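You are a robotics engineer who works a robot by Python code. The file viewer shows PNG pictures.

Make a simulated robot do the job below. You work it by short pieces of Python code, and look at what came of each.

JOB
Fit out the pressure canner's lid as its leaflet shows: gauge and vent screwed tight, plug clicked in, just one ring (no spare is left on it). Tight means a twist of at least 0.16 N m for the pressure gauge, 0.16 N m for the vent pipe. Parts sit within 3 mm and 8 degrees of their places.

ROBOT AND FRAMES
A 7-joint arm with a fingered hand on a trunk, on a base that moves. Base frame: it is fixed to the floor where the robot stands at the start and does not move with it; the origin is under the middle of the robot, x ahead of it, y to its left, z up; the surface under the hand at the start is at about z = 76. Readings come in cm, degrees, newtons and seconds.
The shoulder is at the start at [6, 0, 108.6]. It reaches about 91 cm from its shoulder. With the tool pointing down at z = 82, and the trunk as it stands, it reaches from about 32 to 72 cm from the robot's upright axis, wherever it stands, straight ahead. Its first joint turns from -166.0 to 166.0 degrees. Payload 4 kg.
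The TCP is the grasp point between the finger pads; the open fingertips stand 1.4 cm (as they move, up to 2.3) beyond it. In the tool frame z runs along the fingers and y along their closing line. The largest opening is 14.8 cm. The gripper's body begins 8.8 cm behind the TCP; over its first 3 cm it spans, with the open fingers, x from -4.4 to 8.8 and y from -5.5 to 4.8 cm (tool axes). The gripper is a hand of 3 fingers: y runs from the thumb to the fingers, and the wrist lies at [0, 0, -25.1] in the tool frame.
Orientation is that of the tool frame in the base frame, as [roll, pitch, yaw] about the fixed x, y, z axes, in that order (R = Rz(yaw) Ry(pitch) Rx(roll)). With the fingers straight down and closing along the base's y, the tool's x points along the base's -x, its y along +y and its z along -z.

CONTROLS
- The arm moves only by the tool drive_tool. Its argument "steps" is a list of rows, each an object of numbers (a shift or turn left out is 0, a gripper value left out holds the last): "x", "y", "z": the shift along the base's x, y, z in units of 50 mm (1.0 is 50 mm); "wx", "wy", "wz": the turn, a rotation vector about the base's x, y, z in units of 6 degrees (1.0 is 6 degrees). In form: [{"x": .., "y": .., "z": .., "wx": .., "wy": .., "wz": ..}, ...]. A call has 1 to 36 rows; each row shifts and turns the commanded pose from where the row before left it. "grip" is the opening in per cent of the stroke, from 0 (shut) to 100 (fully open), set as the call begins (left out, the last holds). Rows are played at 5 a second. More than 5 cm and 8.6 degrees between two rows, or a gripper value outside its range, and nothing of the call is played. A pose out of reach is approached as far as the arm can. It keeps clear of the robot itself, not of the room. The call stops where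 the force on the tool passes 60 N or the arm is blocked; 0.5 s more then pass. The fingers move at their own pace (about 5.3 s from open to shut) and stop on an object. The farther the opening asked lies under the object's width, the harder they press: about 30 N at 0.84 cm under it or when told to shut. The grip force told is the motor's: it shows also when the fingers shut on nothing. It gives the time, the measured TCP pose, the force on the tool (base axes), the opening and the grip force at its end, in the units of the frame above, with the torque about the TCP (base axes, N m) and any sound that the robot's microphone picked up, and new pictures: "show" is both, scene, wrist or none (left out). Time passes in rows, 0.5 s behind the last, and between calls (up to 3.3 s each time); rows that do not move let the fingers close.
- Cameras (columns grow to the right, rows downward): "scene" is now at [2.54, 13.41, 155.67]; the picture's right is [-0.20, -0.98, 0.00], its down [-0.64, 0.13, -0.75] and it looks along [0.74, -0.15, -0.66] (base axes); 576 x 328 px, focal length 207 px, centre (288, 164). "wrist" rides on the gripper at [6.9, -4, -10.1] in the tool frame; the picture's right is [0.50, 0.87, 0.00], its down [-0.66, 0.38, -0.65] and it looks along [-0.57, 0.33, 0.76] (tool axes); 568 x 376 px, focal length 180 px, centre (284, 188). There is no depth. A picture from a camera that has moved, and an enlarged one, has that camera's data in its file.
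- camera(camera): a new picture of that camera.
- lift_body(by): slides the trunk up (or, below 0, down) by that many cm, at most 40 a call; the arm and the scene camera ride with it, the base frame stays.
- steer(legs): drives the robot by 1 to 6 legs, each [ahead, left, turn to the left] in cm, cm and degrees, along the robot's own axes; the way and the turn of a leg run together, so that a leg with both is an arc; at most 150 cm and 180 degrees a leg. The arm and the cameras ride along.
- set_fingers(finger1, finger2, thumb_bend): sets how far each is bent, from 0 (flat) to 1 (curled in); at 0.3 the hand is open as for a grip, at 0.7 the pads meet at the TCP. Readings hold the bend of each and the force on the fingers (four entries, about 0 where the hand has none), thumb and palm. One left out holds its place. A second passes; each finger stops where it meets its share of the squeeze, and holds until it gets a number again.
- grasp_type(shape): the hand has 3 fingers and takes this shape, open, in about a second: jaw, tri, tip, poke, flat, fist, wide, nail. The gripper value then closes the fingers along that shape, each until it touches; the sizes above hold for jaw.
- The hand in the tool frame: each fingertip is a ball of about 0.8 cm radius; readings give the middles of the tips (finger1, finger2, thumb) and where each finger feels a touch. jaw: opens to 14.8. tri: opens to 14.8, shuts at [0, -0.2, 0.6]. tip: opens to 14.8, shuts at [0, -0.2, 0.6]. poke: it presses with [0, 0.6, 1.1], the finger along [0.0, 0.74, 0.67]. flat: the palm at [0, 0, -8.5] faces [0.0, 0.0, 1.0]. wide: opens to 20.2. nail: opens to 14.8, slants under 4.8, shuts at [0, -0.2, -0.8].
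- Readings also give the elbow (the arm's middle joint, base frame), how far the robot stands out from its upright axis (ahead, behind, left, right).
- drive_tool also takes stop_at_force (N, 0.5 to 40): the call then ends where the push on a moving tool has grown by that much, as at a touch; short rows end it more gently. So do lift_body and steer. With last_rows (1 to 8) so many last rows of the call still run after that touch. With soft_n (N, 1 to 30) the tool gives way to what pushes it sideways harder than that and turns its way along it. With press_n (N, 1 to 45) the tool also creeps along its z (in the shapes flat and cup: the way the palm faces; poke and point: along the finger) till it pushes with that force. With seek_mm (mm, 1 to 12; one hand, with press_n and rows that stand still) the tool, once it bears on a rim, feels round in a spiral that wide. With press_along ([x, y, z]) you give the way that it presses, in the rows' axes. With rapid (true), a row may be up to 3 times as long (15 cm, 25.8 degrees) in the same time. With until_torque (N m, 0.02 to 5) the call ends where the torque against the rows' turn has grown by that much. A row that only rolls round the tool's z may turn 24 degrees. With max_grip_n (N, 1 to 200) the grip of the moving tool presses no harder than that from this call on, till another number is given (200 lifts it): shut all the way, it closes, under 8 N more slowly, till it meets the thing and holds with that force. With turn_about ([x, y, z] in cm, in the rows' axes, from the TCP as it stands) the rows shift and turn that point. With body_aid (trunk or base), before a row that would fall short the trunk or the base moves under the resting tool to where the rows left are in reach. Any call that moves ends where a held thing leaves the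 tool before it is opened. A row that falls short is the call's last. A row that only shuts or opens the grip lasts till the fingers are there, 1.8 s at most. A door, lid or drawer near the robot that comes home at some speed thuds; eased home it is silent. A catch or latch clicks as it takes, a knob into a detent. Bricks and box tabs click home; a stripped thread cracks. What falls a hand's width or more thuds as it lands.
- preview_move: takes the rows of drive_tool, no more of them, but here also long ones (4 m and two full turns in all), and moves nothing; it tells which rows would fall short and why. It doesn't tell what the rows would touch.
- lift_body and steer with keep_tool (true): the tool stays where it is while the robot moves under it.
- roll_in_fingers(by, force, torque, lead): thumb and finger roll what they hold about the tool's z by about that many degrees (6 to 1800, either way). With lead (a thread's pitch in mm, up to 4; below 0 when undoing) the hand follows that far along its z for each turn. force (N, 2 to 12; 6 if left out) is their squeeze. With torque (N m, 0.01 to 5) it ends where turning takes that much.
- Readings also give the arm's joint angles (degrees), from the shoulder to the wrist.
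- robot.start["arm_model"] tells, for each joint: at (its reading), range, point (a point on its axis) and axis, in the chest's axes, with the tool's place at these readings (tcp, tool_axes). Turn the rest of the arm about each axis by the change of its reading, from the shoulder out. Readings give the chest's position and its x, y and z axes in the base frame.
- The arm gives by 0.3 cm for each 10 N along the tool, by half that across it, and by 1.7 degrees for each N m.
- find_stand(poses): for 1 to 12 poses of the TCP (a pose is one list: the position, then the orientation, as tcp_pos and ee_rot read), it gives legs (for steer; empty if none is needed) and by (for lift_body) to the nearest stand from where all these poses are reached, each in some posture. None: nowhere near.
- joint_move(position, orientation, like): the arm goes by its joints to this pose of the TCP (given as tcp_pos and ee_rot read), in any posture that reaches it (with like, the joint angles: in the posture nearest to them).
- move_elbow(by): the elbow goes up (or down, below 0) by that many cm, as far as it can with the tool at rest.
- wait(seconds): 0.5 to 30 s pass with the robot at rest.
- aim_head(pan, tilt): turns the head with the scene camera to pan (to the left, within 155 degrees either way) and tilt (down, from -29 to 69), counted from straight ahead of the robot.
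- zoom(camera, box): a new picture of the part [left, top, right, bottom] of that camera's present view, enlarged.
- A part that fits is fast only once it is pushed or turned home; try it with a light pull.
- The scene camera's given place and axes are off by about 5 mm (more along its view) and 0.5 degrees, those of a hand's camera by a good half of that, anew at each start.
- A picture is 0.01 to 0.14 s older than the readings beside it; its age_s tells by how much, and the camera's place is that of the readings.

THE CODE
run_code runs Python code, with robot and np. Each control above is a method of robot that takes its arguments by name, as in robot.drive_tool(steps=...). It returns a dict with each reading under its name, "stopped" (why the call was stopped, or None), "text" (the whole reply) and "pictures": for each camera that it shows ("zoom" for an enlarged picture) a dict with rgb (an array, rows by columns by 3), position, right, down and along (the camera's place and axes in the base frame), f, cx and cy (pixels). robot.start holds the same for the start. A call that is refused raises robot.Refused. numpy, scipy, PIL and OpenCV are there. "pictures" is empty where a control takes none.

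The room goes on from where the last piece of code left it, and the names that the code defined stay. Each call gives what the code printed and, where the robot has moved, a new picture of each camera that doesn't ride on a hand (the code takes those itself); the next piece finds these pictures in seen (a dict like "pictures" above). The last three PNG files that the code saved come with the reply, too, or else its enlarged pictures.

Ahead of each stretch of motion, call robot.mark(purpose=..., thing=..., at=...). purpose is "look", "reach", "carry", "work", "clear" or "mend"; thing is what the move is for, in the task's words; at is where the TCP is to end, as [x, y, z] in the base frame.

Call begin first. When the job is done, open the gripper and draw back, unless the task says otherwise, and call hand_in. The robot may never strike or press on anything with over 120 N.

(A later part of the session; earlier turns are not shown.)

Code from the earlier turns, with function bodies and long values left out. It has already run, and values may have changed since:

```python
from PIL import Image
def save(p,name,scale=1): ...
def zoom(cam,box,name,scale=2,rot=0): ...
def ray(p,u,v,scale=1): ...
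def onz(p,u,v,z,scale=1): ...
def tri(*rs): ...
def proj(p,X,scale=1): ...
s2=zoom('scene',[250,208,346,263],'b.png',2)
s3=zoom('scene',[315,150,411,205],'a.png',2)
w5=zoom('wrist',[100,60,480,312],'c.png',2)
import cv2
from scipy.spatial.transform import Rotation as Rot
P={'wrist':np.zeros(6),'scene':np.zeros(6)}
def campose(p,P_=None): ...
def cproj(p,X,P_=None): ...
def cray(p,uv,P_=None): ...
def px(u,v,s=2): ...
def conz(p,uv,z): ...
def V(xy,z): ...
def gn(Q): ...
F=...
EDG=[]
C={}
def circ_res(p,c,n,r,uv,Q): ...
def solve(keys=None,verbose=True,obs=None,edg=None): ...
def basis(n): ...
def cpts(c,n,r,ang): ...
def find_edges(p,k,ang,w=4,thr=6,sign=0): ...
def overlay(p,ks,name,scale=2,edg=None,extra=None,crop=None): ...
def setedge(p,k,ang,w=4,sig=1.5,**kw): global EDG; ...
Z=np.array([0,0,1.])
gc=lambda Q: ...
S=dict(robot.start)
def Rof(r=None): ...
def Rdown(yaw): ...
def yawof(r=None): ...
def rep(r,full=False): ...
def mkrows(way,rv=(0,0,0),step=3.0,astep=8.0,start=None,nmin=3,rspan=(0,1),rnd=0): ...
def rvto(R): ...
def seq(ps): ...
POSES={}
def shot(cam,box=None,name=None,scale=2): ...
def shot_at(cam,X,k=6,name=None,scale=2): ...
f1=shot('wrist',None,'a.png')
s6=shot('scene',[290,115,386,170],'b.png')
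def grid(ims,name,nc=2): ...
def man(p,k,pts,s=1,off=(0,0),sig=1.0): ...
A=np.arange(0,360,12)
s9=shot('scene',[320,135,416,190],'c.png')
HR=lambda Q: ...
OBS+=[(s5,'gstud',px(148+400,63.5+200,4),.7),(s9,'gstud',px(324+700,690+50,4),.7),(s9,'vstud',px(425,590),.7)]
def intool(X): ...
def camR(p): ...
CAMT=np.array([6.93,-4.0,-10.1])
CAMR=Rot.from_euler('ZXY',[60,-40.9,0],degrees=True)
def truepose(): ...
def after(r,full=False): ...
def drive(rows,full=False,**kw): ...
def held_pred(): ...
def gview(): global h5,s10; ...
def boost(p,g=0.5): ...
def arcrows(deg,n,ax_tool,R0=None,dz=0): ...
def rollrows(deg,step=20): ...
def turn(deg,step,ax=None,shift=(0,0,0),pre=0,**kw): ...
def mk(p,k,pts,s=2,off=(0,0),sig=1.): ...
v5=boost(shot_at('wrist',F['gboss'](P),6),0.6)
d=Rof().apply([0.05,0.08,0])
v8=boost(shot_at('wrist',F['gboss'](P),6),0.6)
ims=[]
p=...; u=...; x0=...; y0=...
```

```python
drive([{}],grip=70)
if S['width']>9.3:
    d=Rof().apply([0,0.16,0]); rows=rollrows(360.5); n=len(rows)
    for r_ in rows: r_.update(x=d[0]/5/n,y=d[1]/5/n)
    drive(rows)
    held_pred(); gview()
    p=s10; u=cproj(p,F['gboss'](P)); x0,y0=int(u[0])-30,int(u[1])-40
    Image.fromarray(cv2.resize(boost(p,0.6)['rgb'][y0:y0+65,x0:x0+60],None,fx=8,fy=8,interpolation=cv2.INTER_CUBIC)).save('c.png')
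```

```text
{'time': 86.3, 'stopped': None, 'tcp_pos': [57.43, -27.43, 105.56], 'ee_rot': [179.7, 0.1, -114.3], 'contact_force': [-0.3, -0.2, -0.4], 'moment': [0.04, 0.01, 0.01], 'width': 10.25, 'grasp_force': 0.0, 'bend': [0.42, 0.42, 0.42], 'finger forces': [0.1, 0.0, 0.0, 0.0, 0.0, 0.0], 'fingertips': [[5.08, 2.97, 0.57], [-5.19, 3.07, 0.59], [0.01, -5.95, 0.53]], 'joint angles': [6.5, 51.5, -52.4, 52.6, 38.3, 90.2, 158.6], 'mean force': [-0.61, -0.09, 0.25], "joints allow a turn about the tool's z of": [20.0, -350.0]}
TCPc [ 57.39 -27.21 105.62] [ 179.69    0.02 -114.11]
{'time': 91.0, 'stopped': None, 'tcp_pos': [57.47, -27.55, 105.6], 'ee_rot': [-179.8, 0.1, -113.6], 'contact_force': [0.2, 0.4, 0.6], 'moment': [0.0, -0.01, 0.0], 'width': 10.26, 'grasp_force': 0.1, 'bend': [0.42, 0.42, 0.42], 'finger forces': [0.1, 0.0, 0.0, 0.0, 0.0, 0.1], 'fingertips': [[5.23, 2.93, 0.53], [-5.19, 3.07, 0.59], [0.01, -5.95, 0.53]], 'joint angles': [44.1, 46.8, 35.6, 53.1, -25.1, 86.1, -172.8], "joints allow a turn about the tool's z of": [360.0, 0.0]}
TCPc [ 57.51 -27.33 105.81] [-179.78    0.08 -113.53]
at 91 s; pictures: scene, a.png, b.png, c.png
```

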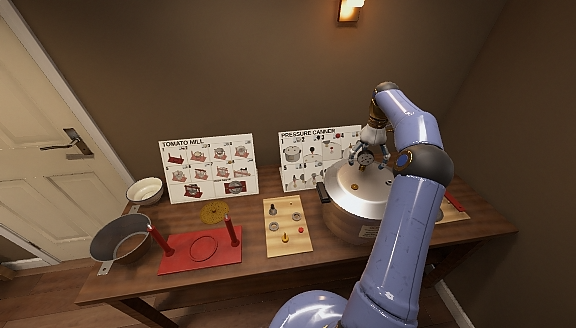

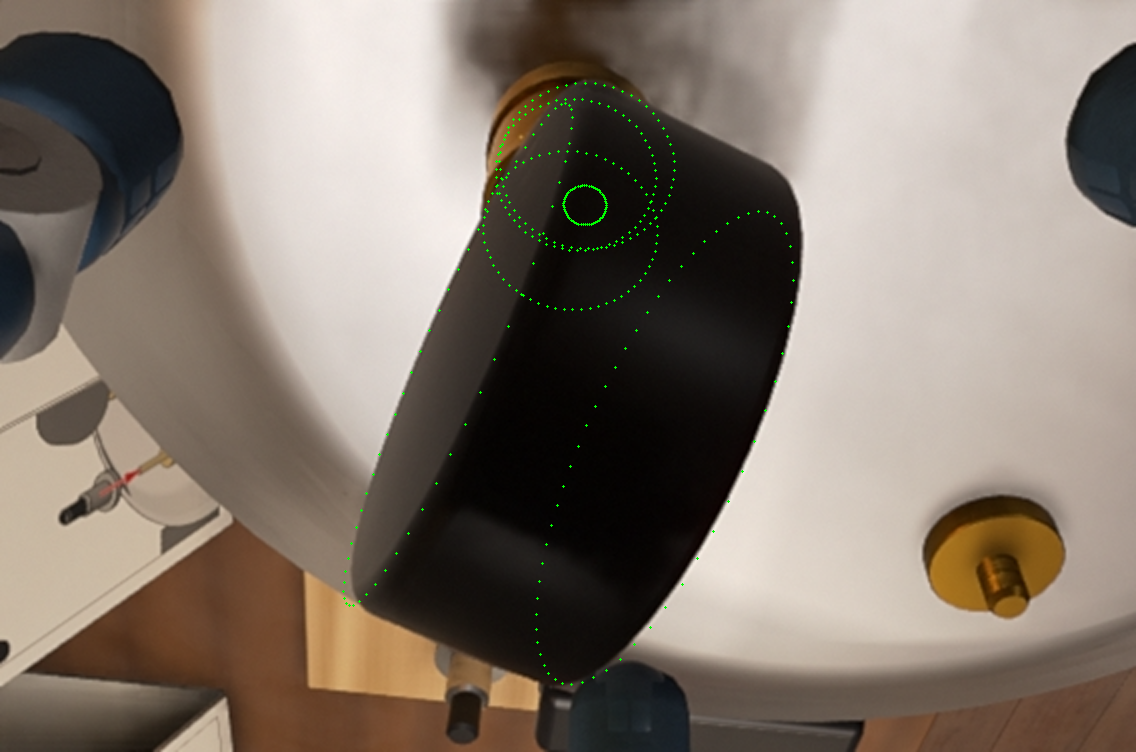

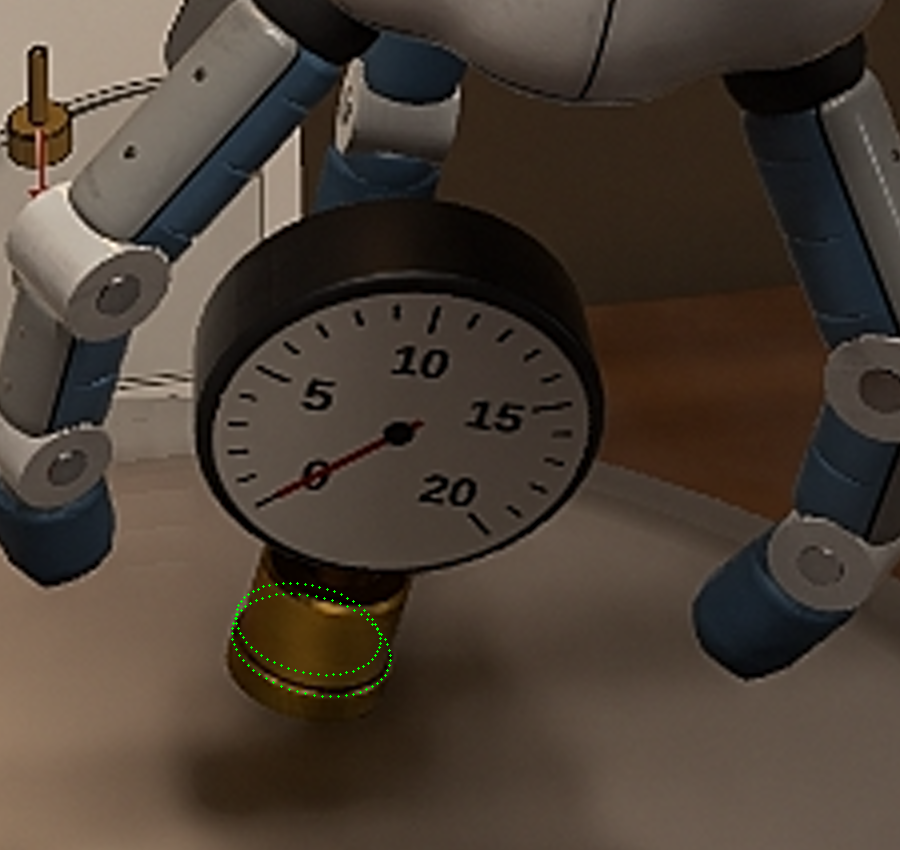

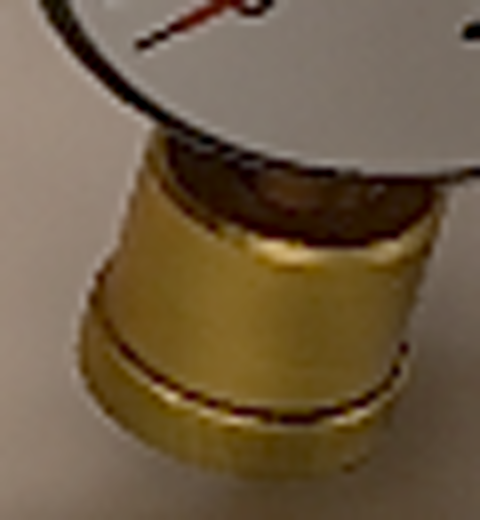

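```python
v9=shot_at('wrist',F['vstud'](P),6); v10=shot_at('wrist',F['hole'](P),6)
d=Rof().apply([0.0,0.1,0])
drive([dict(x=d[0]/10,y=d[1]/10,wz=-0.5/6)]*2+[{}]*14,grip=17,max_grip_n=20)
AX=np.array([0,-0.94,0.5])
r=turn(-198,6,pre=3,until_torque=0.2)
held_pred(); gview()
```

```text
{'time': 94.5, 'stopped': None, 'tcp_pos': [57.3, -27.55, 105.76], 'ee_rot': [-179.9, 0.1, -114.7], 'contact_force': [-0.7, 2.0, -0.3], 'moment': [-0.02, 0.0, 0.07], 'width': 2.99, 'grasp_force': 17.4, 'bend': [0.71, 0.71, 0.59], 'finger forces': [10.7, 11.9, 0.1, 0.0, 21.5, 0.1], 'fingertips': [[0.85, 0.69, 0.18], [-0.61, 0.72, 0.21], [0.03, -2.74, 0.63]], 'joint angles': [44.1, 46.4, 35.3, 53.7, -24.7, 85.8, -171.7], 'mean force': [0.99, -0.16, 0.08], 'touch': [[0.73, 0.21, 0.28], [-0.74, 0.17, 0.3], [0.03, -2.22, 0.56]], "joints allow a turn about the tool's z of": [360.0, 0.0]}
TCPc [ 57.39 -27.37 105.76] [-179.77    0.01 -114.64]
{'time': 102.5, 'stopped': 'stopped in row 36: the torque grew by the amount asked; the commanded pose is now the measured one', 'tcp_pos': [59.21, -28.46, 105.63], 'ee_rot': [-179.8, -0.1, 51.1], 'contact_force': [0.4, -0.1, 0.3], 'moment': [-0.01, -0.03, 0.14], 'width': 3.02, 'grasp_force': 17.4, 'bend': [0.7, 0.71, 0.59], 'finger forces': [10.6, 13.3, 0.1, 0.1, 23.6, 0.0], 'fingertips': [[0.99, 0.55, 0.17], [-0.52, 0.85, 0.1], [0.01, -2.62, 0.53]], 'joint angles': [28.1, 49.1, -0.6, 42.4, 0.7, 88.6, 10.4], 'touch': [[0.86, -0.06, 0.44], [-0.6, 0.21, 0.14], [0.13, -2.35, 0.5]], "joints allow a turn about the tool's z of": [170.0, -190.0], 'stopped in row 36': 'the torque grew by the amount asked; the commanded pose is now the measured one'}
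TCPc [ 58.96 -28.28 105.69] [-179.79   -0.24   50.99]
at 102 s; pictures: scene, a.png, b.png
```

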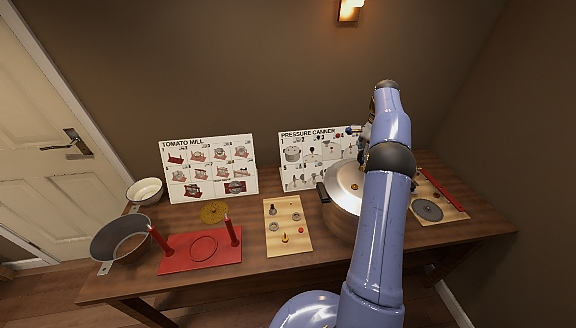

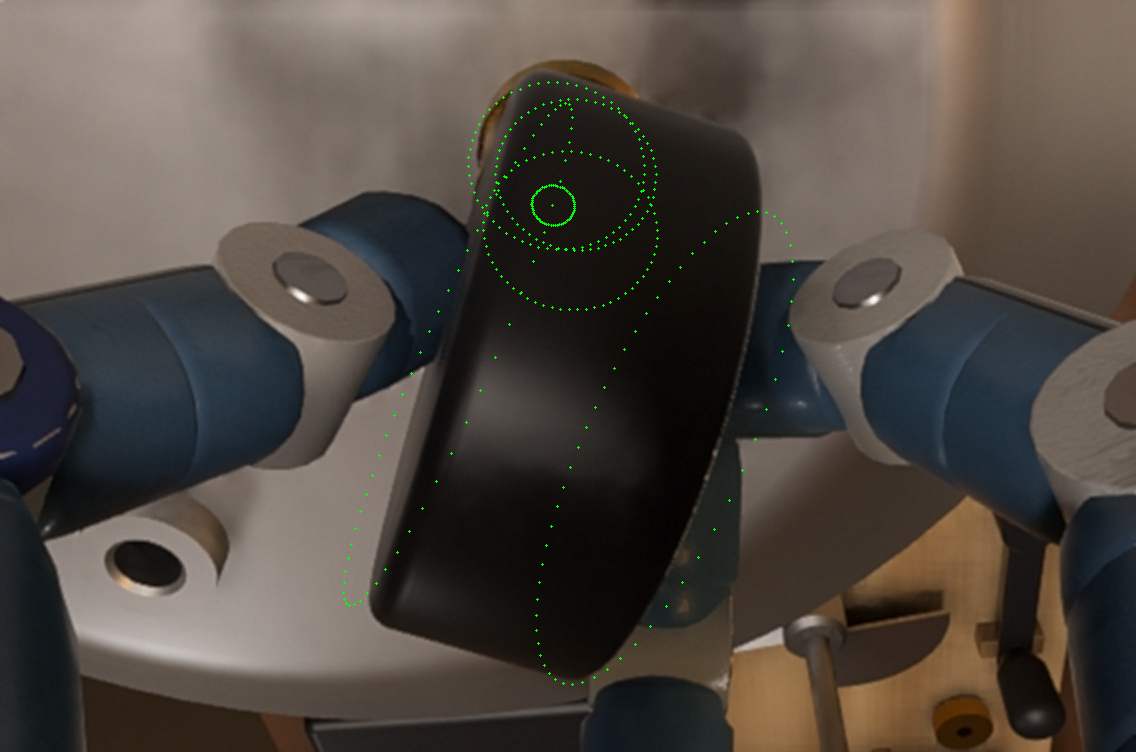

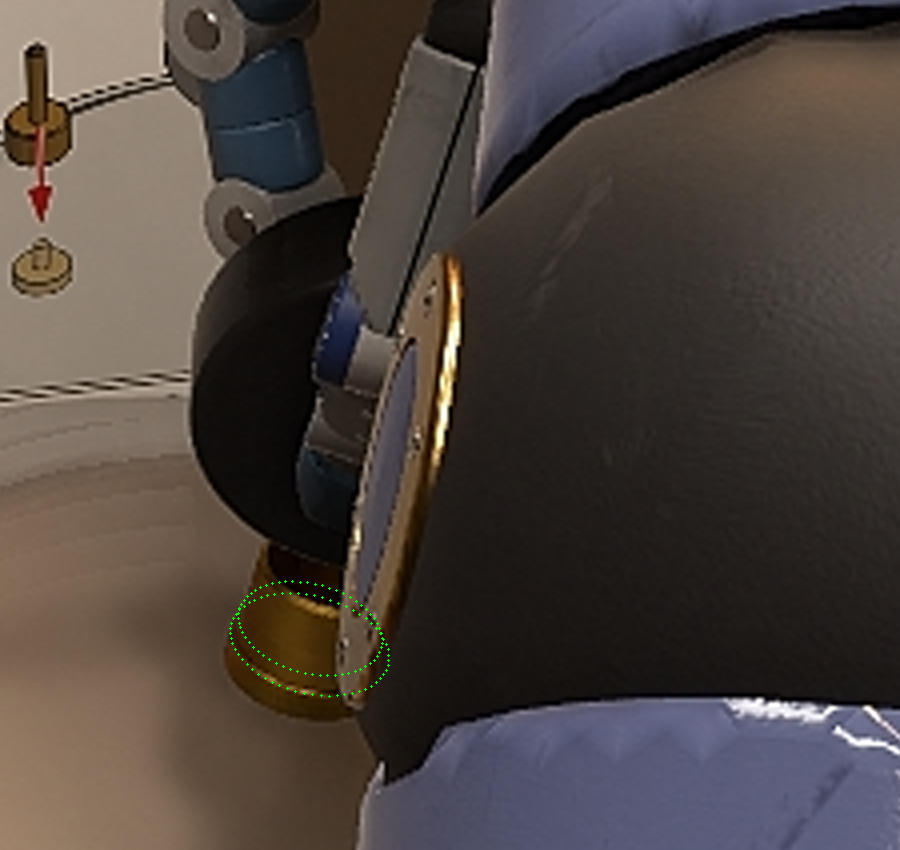

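```python
r=turn(-16,1.6,until_torque=0.14,full=True)
held_pred(); gview()
```

```text
time: 105.0
tcp_pos: [59.0, -28.48, 105.62]
ee_rot: [-179.8, -0.2, 43.9]
contact_force: [1.2, 0.1, 1.3]
moment: [0.02, 0.03, 0.18]
width: 3.02
grasp_force: 17.7
shape: jaw
bend: [0.7, 0.71, 0.59]
finger forces: [11.7, 13.7, 0.1, 0.1, 24.0, 0.0]
fingertips: [[1.08, 0.54, 0.19], [-0.52, 0.85, 0.1], [-0.04, -2.72, 0.64]]
touch: [[1.05, -0.03, 0.56], [-0.47, 0.33, 0.12], [0.1, -2.36, 0.59]]
joint angles: [27.7, 49.0, -1.9, 42.7, 1.6, 88.4, 17.0]
elbow: [31.01, -12.96, 127.88]
joints allow a turn about the tool's z of: [160.0, -200.0]
trunk travel left (down, up): [-52.1, 6.9]
robot x, y, heading: [0.14, 0.15, -0.1]
stands out: [64.9, 28.5, 32.3, 34.4]
chest position: [-0.05, -0.08, 108.61]
chest axes: [[1.0, 0.0, -0.0002], [0.0, 1.0, 0.0], [0.0002, 0.0, 1.0]]
head pan, tilt: [-11.3, 41.0]
stopped in row 7: the torque grew by the amount asked; the commanded pose is now the measured one
TCPc [ 58.98 -28.6  105.57] [-179.82   -0.2    43.96]
at 105 s; pictures: scene, a.png, b.png
```

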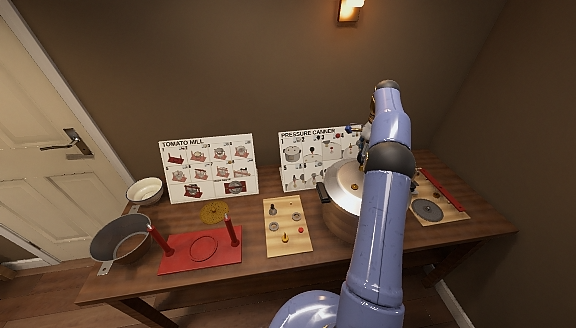

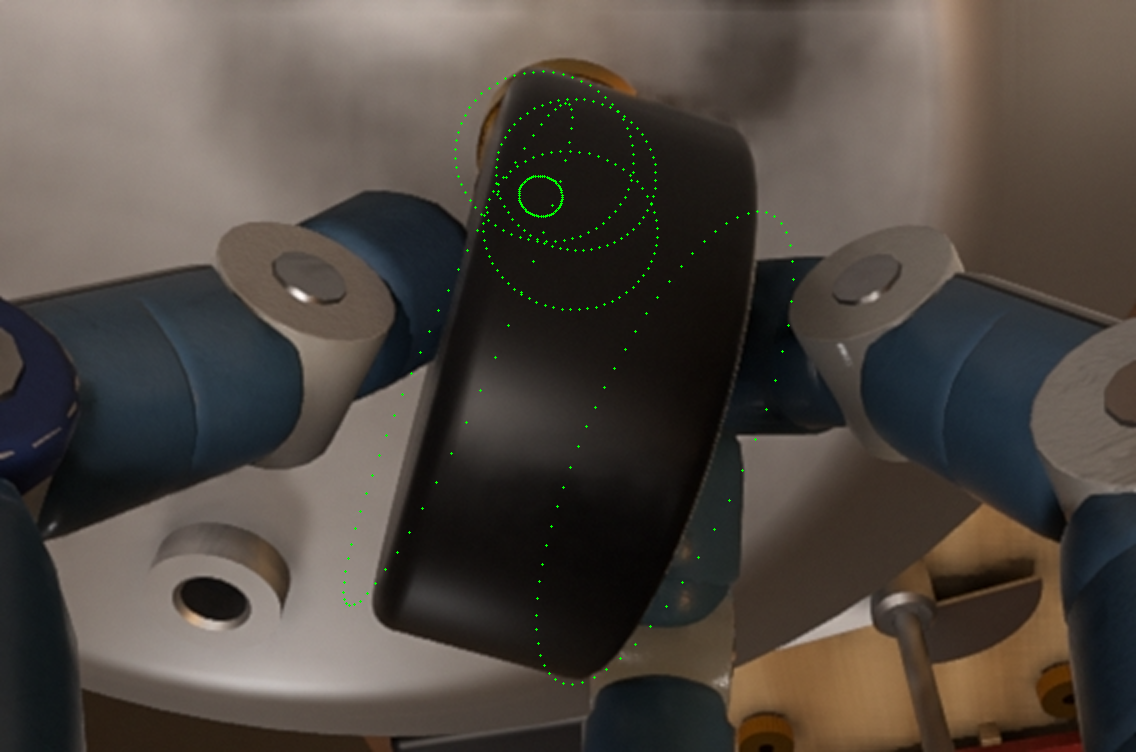

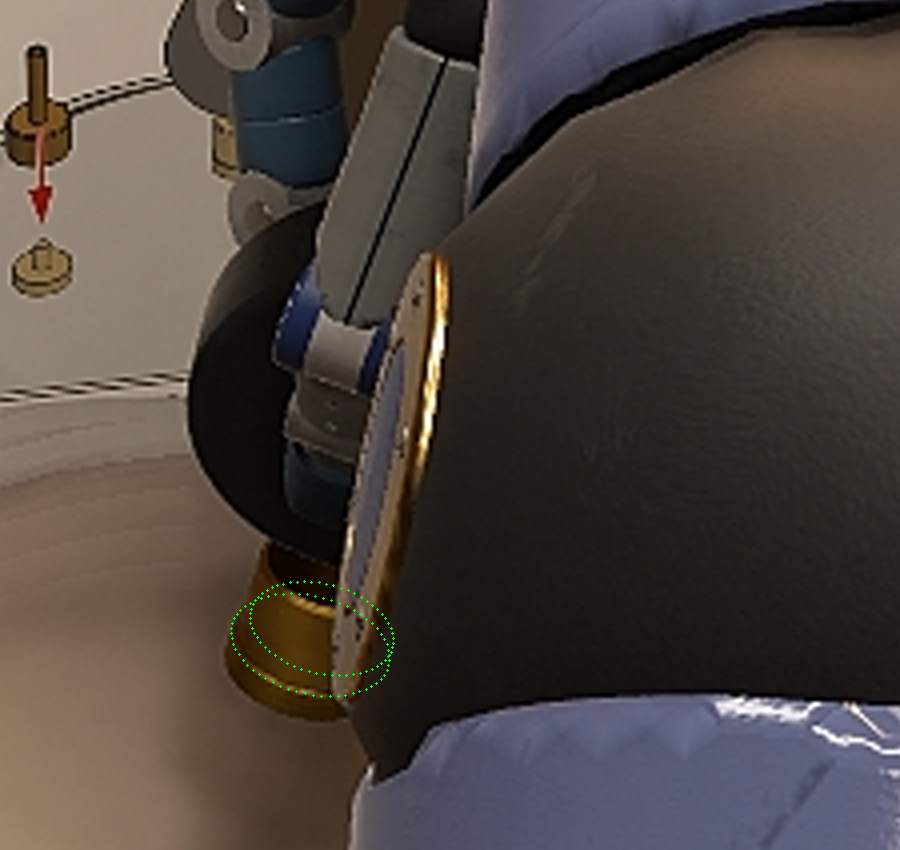

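```python
r=turn(-10,2,until_torque=0.2,full=True)
```

```text
time: 106.5
tcp_pos: [58.89, -28.55, 105.61]
ee_rot: [-179.5, -0.1, 38.3]
contact_force: [-0.9, -1.4, 1.7]
moment: [-0.01, 0.05, 0.31]
width: 3.03
grasp_force: 18.0
shape: jaw
bend: [0.7, 0.72, 0.59]
finger forces: [11.2, 15.4, 0.0, 0.0, 25.8, 0.0]
fingertips: [[1.08, 0.54, 0.19], [-0.42, 0.83, 0.08], [-0.04, -2.72, 0.64]]
touch: [[1.08, -0.03, 0.5], [-0.51, 0.28, 0.21], [0.03, -2.34, 0.57]]
joint angles: [27.5, 49.3, -2.8, 42.2, 2.4, 88.9, 22.3]
elbow: [30.74, -12.9, 127.86]
joints allow a turn about the tool's z of: [160.0, -210.0]
trunk travel left (down, up): [-52.1, 6.9]
robot x, y, heading: [0.14, 0.15, -0.1]
stands out: [64.9, 28.5, 32.3, 34.4]
chest position: [-0.06, -0.09, 108.61]
chest axes: [[1.0, 0.0, -0.0001], [0.0, 1.0, 0.0001], [0.0001, -0.0001, 1.0]]
head pan, tilt: [-11.3, 41.0]
stopped in row 4: the torque grew by the amount asked; the commanded pose is now the measured one
TCPc [ 58.88 -28.68 105.69] [-179.58   -0.12   38.22]
at 106 s; pictures: scene
```

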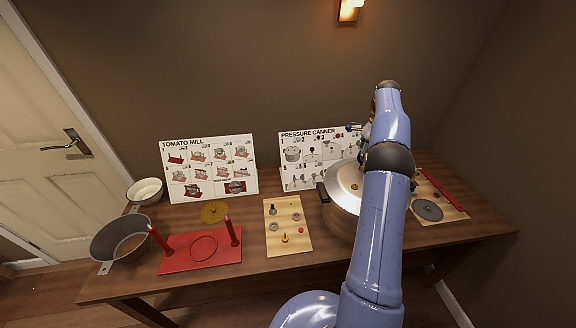

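```python
# knuckle radius from the wrist picture taken at 58 % opening
o,d=cray(f1,px(275,322)); Rt=camR(f1)*CAMR.inv(); T=f1['position']-Rt.apply(CAMT)
ot=Rt.inv().apply(o-T); dt=Rt.inv().apply(d); print('thumb knuckle',ot+dt*(1.1-ot[0])/dt[0])
print('handle outer corners',tri(cray(s3,px(82,632)),cray(w5,px(390,42))),tri(cray(s3,px(20,390)),cray(w5,px(333,186))))
print('pot wall foot',conz(s2,np.array([px(862,60),px(900,200),px(1000,315),px(1140,398)]),75.7))
rows=mkrows([[58.8,-28.6,113.5],[48.8,-0.3,111],[48.9,-0.7,95],[48.97,-1.0,83.5]],[0,0,125-yawof()],step=3.2,rnd=7,rspan=(0.18,0.62))
print(len(rows),robot.preview_move(steps=rows)['text'])
print((S['tcp_pos']+np.cumsum([[r['x']*5,r['y']*5,r['z']*5] for r in rows],0)).round(1).tolist(), (yawof()+np.cumsum([r['wz']*6 for r in rows])).round())
```

```text
thumb knuckle [ 1.1  -6.64 -4.37]
handle outer corners (array([49.15, -8.5 , 93.58]), [0.07, 0.07]) (array([57.54, -8.8 , 95.92]), [0.01, 0.01])
pot wall foot [[ 56.76 -12.93  75.7 ]
 [ 50.57 -12.35  75.7 ]
 [ 45.43 -14.31  75.7 ]
 [ 41.5  -17.91  75.7 ]]
30 every row is in reach
fingertips at the last pose, as now bent (base frame): [[48.8, 0.2, 83.3], [49.9, -0.9, 83.4], [46.8, -2.5, 82.9]]
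[[58.9, -28.7, 105.9], [58.9, -28.7, 106.4], [58.9, -28.7, 107.3], [58.9, -28.6, 108.6], [58.8, -28.6, 110.2], [58.5, -27.7, 111.9], [57.8, -25.7, 112.8], [56.9, -23.2, 113.0], [56.0, -20.6, 112.8], [55.1, -18.1, 112.6], [54.2, -15.6, 112.3], [53.3, -13.0, 112.1], [52.4, -10.5, 111.9], [51.5, -7.9, 111.7], [50.6, -5.4, 111.3], [49.8, -3.0, 110.3], [49.2, -1.3, 108.4], [48.9, -0.6, 105.8], [48.8, -0.5, 103.1], [48.9, -0.6, 100.4], [48.9, -0.6, 97.7], [48.9, -0.7, 95.0], [48.9, -0.8, 92.3], [48.9, -0.8, 90.0], [48.9, -0.9, 88.0], [49.0, -0.9, 86.4], [49.0, -1.0, 85.1], [49.0, -1.0, 84.2], [49.0, -1.0, 83.7], [49.0, -1.0, 83.5]] [ 38.  38.  38.  38.  38.  39.  43.  51.  58.  66.  74.  82.  89.  97.
 105. 113. 120. 124. 125. 125. 125. 125. 125. 125. 125. 125. 125. 125.
 125. 125.]
at 106 s; pictures: scene
```

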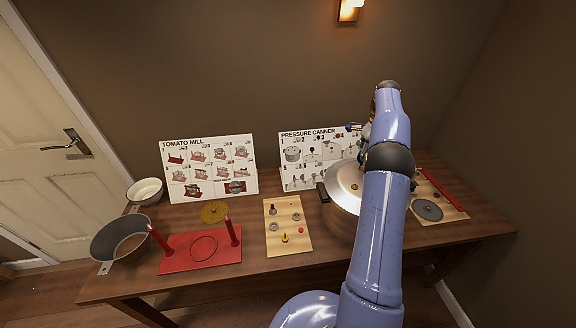

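```python
robot.mark(purpose='clear',thing='pressure gauge',at=[58.8,-28.6,112])
drive([{}],grip=47)
if S['width']>6.5:
    robot.mark(purpose='reach',thing='plug',at=[49.0,-1.0,78.3])
    rows=mkrows([[58.8,-28.6,113.5],[48.8,-0.2,111],[48.9,-0.6,95],[49.05,-1.0,83.0]],rvto(Rdown(113)),step=3.2,rnd=7,rspan=(0.18,0.62))
    drive(rows)
    p0=shot('wrist',None,'a.png')
    p1=shot_at('wrist',F['plug top'](P),5); overlay(p1,['plugc','plugt','plugb'],'b.png')
    s12=shot('scene',[335,142,431,197],'c.png')
```

```text
{'time': 108.1, 'stopped': None, 'tcp_pos': [58.9, -28.55, 105.59], 'ee_rot': [-179.6, -0.2, 37.7], 'contact_force': [0.1, 0.1, -0.3], 'moment': [-0.02, -0.01, 0.02], 'width': 6.94, 'grasp_force': 0.1, 'bend': [0.52, 0.51, 0.51], 'finger forces': [0.1, 0.0, 0.0, 0.1, 0.0, 0.1], 'fingertips': [[3.58, 2.13, 0.61], [-3.77, 2.18, 0.61], [-0.06, -4.29, 0.61]], 'joint angles': [27.5, 49.2, -2.9, 42.4, 2.5, 88.7, 22.8], 'mean force': [-0.13, -0.21, 0.4], "joints allow a turn about the tool's z of": [160.0, -210.0]}
TCPc [ 58.92 -28.72 105.51] [-179.61   -0.23   37.75]
{'time': 113.6, 'stopped': None, 'tcp_pos': [48.99, -0.84, 83.04], 'ee_rot': [179.8, 0.1, 113.0], 'contact_force': [-0.1, -0.4, -0.6], 'moment': [0.01, -0.01, 0.01], 'width': 6.94, 'grasp_force': 0.1, 'bend': [0.51, 0.51, 0.51], 'finger forces': [0.0, 0.1, 0.0, 0.0, 0.0, 0.0], 'fingertips': [[3.76, 2.11, 0.63], [-3.76, 2.15, 0.53], [-0.06, -4.29, 0.61]], 'joint angles': [8.5, 36.4, 9.0, 112.1, -10.0, 32.0, -15.7], "joints allow a turn about the tool's z of": [250.0, -200.0]}
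TCPc [49.08 -0.88 83.11] [179.87   0.12 112.9 ]
at 114 s; pictures: scene, a.png, b.png, c.png
```

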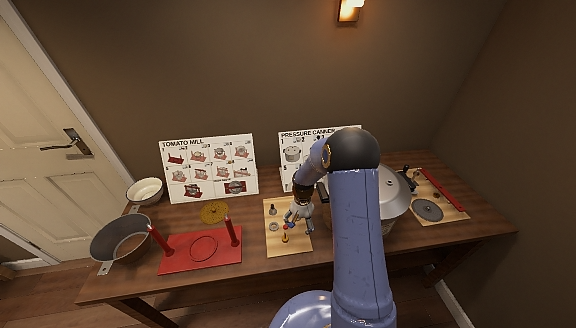

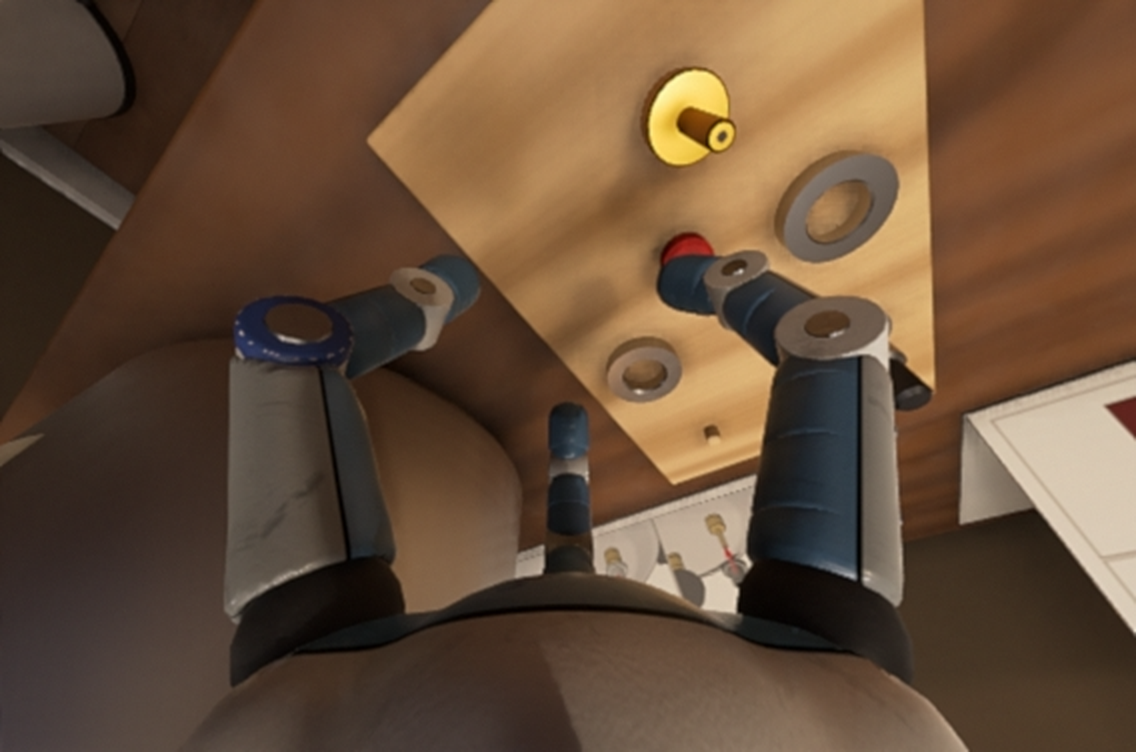

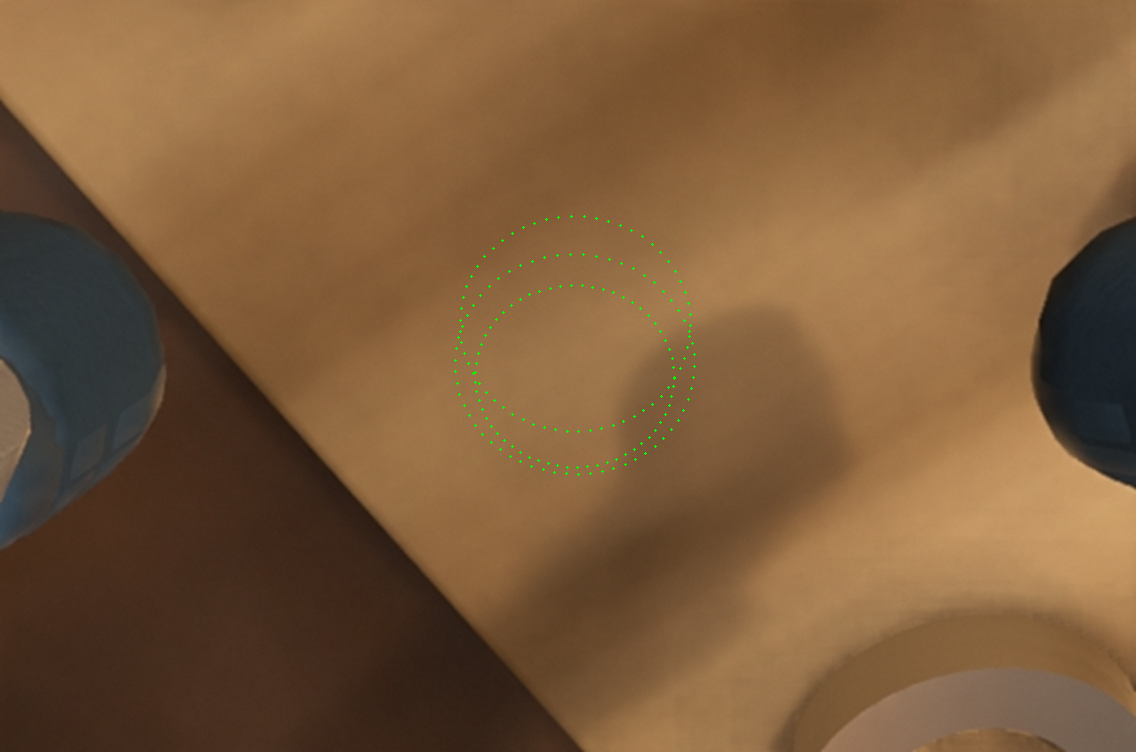

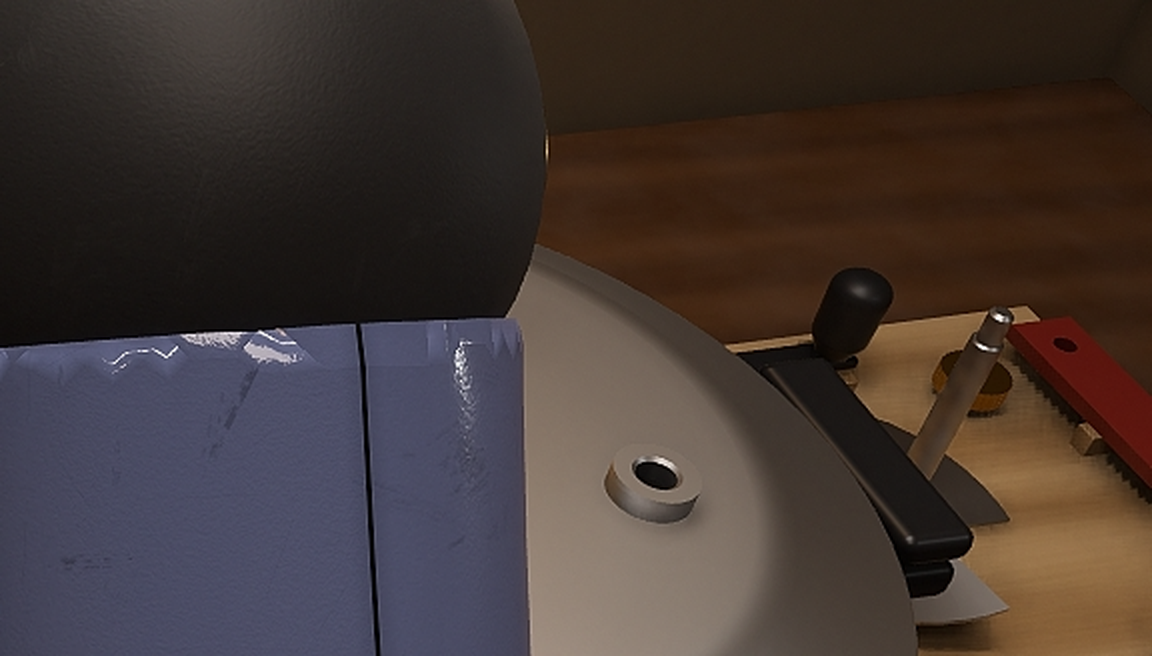

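```python
X=conz(p0,px(686,257),77.8); print(X)
p2=shot_at('wrist',X,5,'a.png')
s13=shot('scene',[250,195,346,250],'b.png')
overlay(p0,['ringRo','ringLo','vnut','vent tip','cNR','corner farR','cFL','reg top','gnutb'],'c.png')
```

```text
[51.15  4.08 77.8 ]
at 114 s; pictures: a.png, b.png, c.png
```

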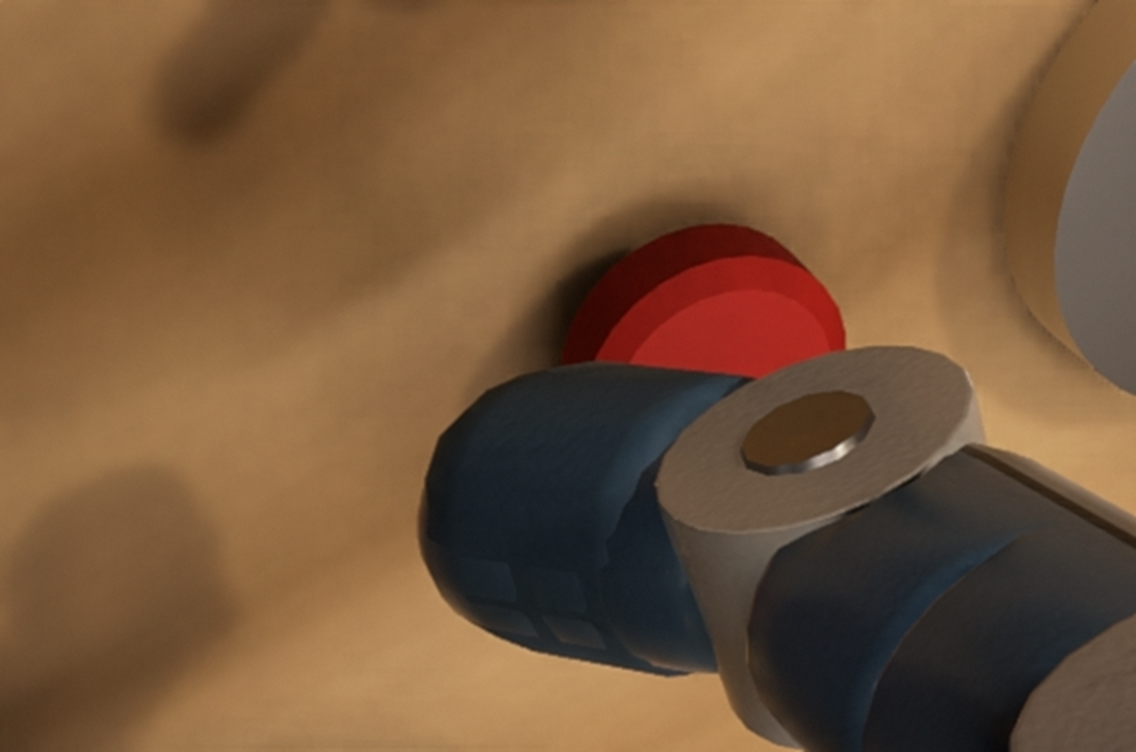

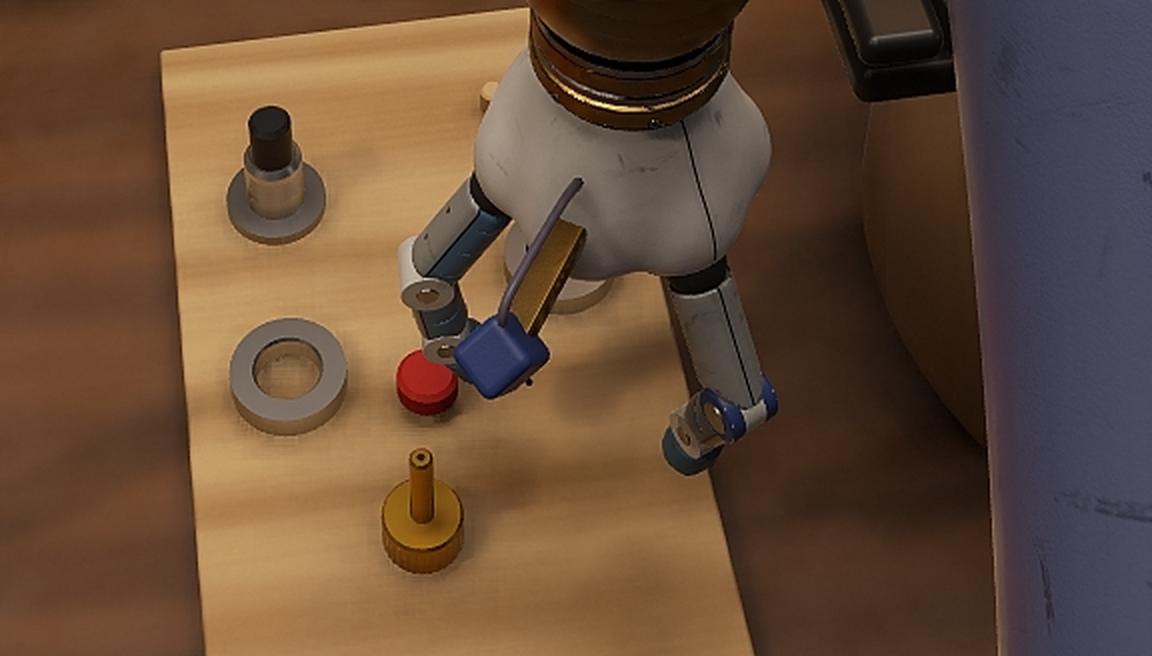

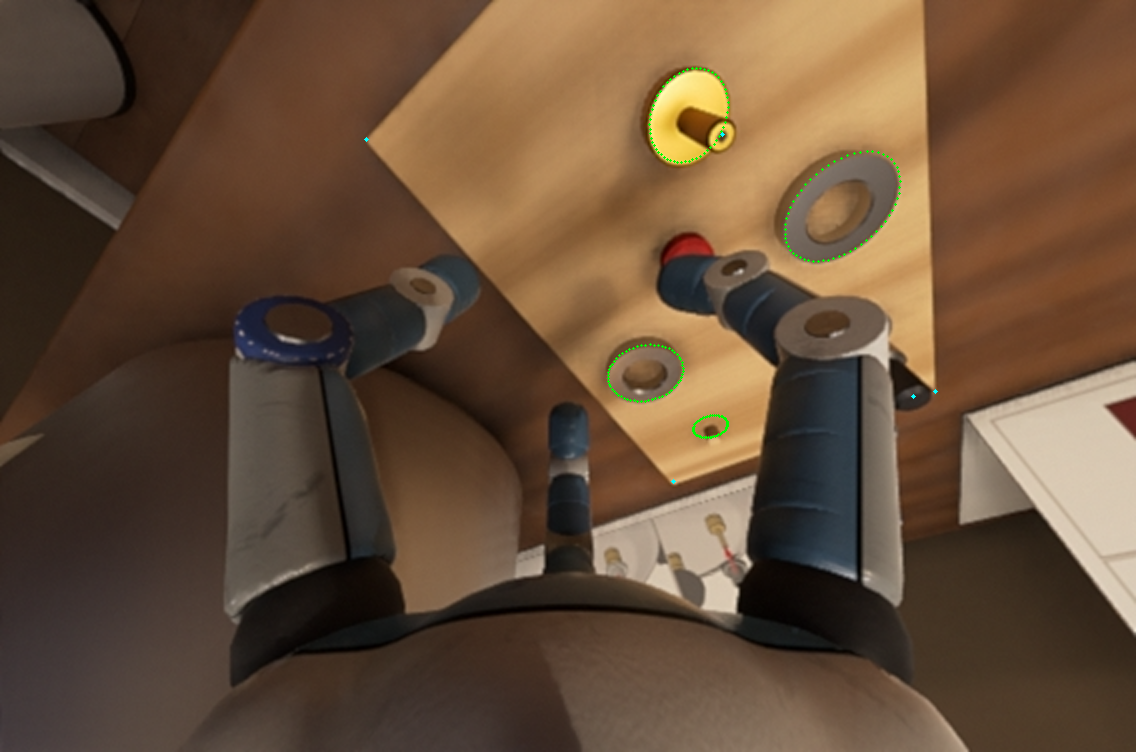

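```python
P['plug2']=np.array([51.2,4.1]); F['p2top']=lambda Q:V(Q['plug2'],Q['zb']+Q['hplug'])
C['p2c']=lambda Q:(F['p2top'](Q)-Q['hpc'][0]*Z,Z,Q['rplug'][0]); C['p2t']=lambda Q:(F['p2top'](Q),Z,Q['rpt'][0]); C['p2b']=lambda Q:(F['p2top'](Q)-Q['hph'][0]*Z,Z,Q['rplug'][0])
man(p2,'p2b',[(572,325),(610,272),(660,237),(720,223),(765,235)],2); man(p2,'p2c',[(612,333),(670,280),(745,255),(810,275),(843,325)],2); man(p2,'p2t',[(650,332),(745,289),(812,315)],2)
OBS+=[(s13,'p2top',px(427,377),1.2),(s13,'vent tip',px(420.5,457),.7),(s13,'ringL',px(287.5,368),.7),(s13,'reg top',px(269,122),.7)]
p3=shot_at('wrist',F['vent nut top'](P),5); p4=shot_at('wrist',F['ringL'](P),5); p5=shot_at('wrist',F['ringR'](P),6)
P['rvt']=np.array([0.33]); C['vtip']=lambda Q:(F['vent tip'](Q),Z,Q['rvt'][0])
OBS.append((p0,'vent tip',px(722,136),1))
ALL=lambda:[k for k in P if k not in('hg','hgr','hp','hpr')]
for o in OBS+EDG: P.setdefault('pose_'+o[0]['pid'],np.zeros(6))
for it in range(2):
    setedge(p3,'vnut',A,4-it,sign=-1); setedge(p4,'ringLo',A,5-2*it); setedge(p5,'ringRo',A,5-2*it); setedge(p3,'vtip',np.arange(0,360,30),4-it,sign=-1)
    solve(ALL(),verbose=['wrist','zb','zl','plug2','hplug','vent','hnut','hvent','rvn','rvt','ringL','ringR','hring','reg','hreg','pose_'+p0['pid']] if it else False)
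grid([overlay(p2,['p2c','p2t','p2b'],None,1),overlay(p3,['vnut','vtip'],None,1),overlay(p4,['ringLo','ringLi'],None,1),overlay(p5,['ringRo'],None,1)],'a.png')
def balls(p,name,scale=2,crop=None,r=0.8):
    pts=[]
    for t in S['fingertips']:
        c=S['tcp_pos']+Rof().apply(t); n=c-campose(p)[0]; pts+=list(cpts(c,n/np.linalg.norm(n),r,np.arange(0,360,20)))
    return overlay(p,[],name,scale,extra=pts,crop=crop)
balls(p2,'b.png'); balls(s13,'c.png',4,crop=(1100,600,1700,1100))
```

```text
cost 37.3
wrist [-0.01  0.08  0.35  0.13  0.    0.22] +- [0.08 0.17 0.2  0.08 0.13 0.14]
zb [76.41] +- [0.27]
zl [100.83] +- [0.26]
vent [46.55  6.22] +- [0.09 0.08]
ringR [56.3  -0.81] +- [0.07 0.06]
ringL [53.35  9.9 ] +- [0.09 0.08]
reg [61.23  9.26] +- [0.09 0.07]
hplug [1.69] +- [0.05]
hvent [5.17] +- [0.09]
hnut [1.69] +- [0.11]
hring [1.08] +- [0.05]
hreg [5.1] +- [0.07]
rvn [1.3] +- [0.01]
plug2 [51.81  5.09] +- [0.08 0.07]
rvt [0.3] +- [0.]
pose_w29 [ 0.02 -0.04  0.01  0.04  0.03 -0.  ] +- [0.04 0.04 0.04 0.07 0.07 0.07]
at 114 s; pictures: a.png, b.png, c.png
```

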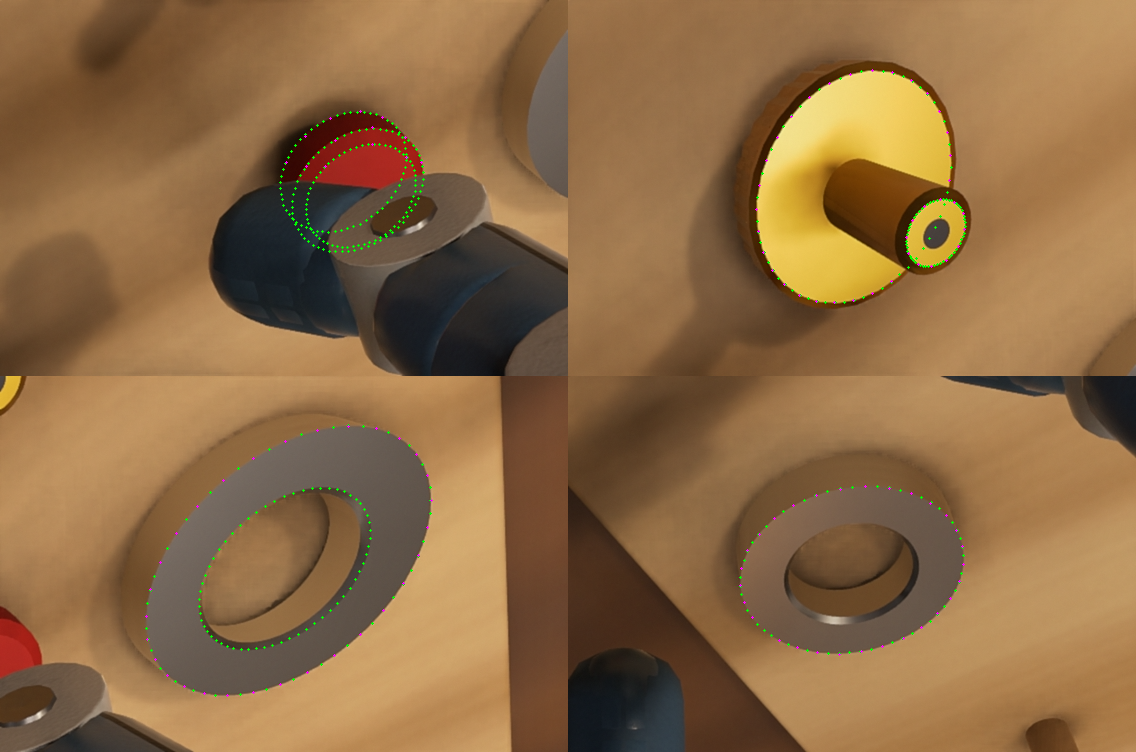

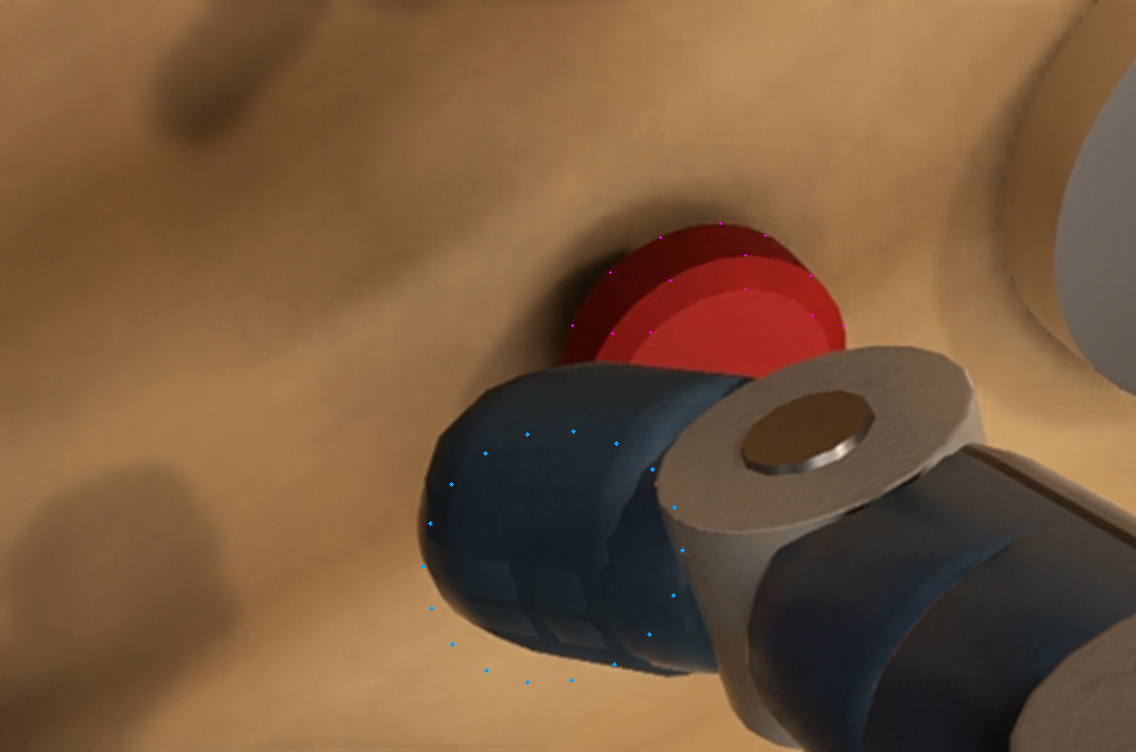

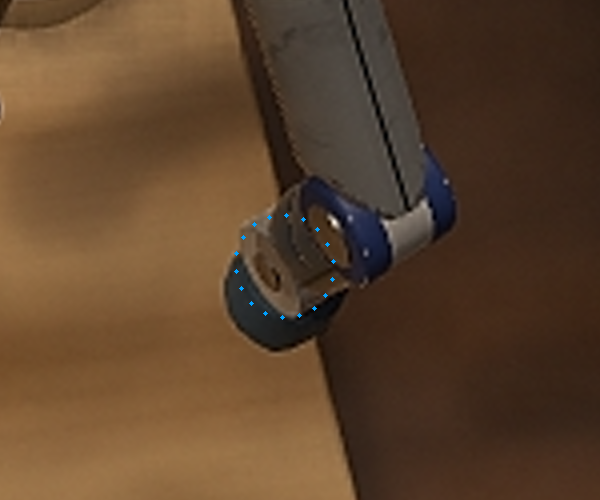

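```python
AM=robot.start['arm_model']
def fk(r):
    q=np.array(r['joint angles'])-AM['at']; R=Rot.identity(); t=np.zeros(3); out=[]
    Cx=np.array(r['chest axes']).T; c0=np.array(r['chest position'])
    for i in range(7):
        p=np.array(AM['point'][i]); a=np.array(AM['axis'][i]); a=a/np.linalg.norm(a)
        out.append((c0+Cx@(R.apply(p)+t),Cx@R.apply(a)))
        Ri=Rot.from_rotvec(a*np.radians(q[i])); t=t+R.apply(p-Ri.apply(p)); R=R*Ri
    return out,c0+Cx@(R.apply(AM['tcp'])+t)
for r in (robot.start,POSES[1],POSES[4]):
    o,t=fk(r); print(o[3],r['elbow'],t,r['tcp_pos'])
P['es']=np.array([5.5]); P['er']=np.array([3.0])
for nm,r in (('e0',robot.start),('e1',POSES[1]),('e4',POSES[4])):
    a=fk(r)[0][3][1]; e=np.array(r['elbow']); C[nm]=lambda Q,a=a,e=e:(e+a*Q['es'][0],a,Q['er'][0])
EE=[mk(s9,'e4',[(909,191),(990,187),(1003,278),(929,369),(849,368),(841,280)],sig=1.5),mk(s3,'e0',[(675,299),(816,273),(940,463),(650,484)],sig=1.5),mk(s6,'e1',[(251,468),(284,508),(292,608),(226,528)],sig=1.5)]
F['ec4']=lambda Q:C['e4'](Q)[0]
solve(['es'],obs=[(s9,'ec4',px(918.8,279),1)],edg=[]); print('elbow cap residual px',cproj(s9,F['ec4'](P))-px(918.8,279),'px per cm of z',cproj(s9,F['ec4'](P)+Z)-cproj(s9,F['ec4'](P)))
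o,d=cray(s9,EE[0][2]); c,n,_=C['e4'](P); X=o+d*(((c-o)@n)/(d@n))[:,None]; print(X.mean(0)-c); P['er'][0]=np.linalg.norm(X-X.mean(0),axis=1).mean()
grid([overlay(s9,['e4'],None,1,edg=EE),overlay(s3,['e0'],None,1,edg=EE),overlay(s6,['e1'],None,1,edg=EE)],'a.png')
```

```text
(array([ 14.26,  -2.19, 141.34]), array([-0.08,  0.99,  0.08])) [14.43, -2.19, 141.34] [ 46.67   0.16 118.83] [46.82, 0.23, 118.74]
(array([ 33.36,  -2.13, 128.27]), array([-0.02,  0.99,  0.13])) [33.56, -2.3, 128.18] [63.61 -0.03 91.15] [63.6, -0.04, 91.13]
(array([ 26.7 , -15.85, 130.19]), array([0.24, 0.88, 0.41])) [26.57, -15.73, 130.33] [ 56.86 -26.69 110.43] [56.93, -26.6, 110.52]
cost 30.5
es [4.75] +- [0.03]
elbow cap residual px [ 3.17 -7.13] px per cm of z [ 11.54 -26.51]
[-0.1   0.11 -0.17]
at 114 s; pictures: a.png
```

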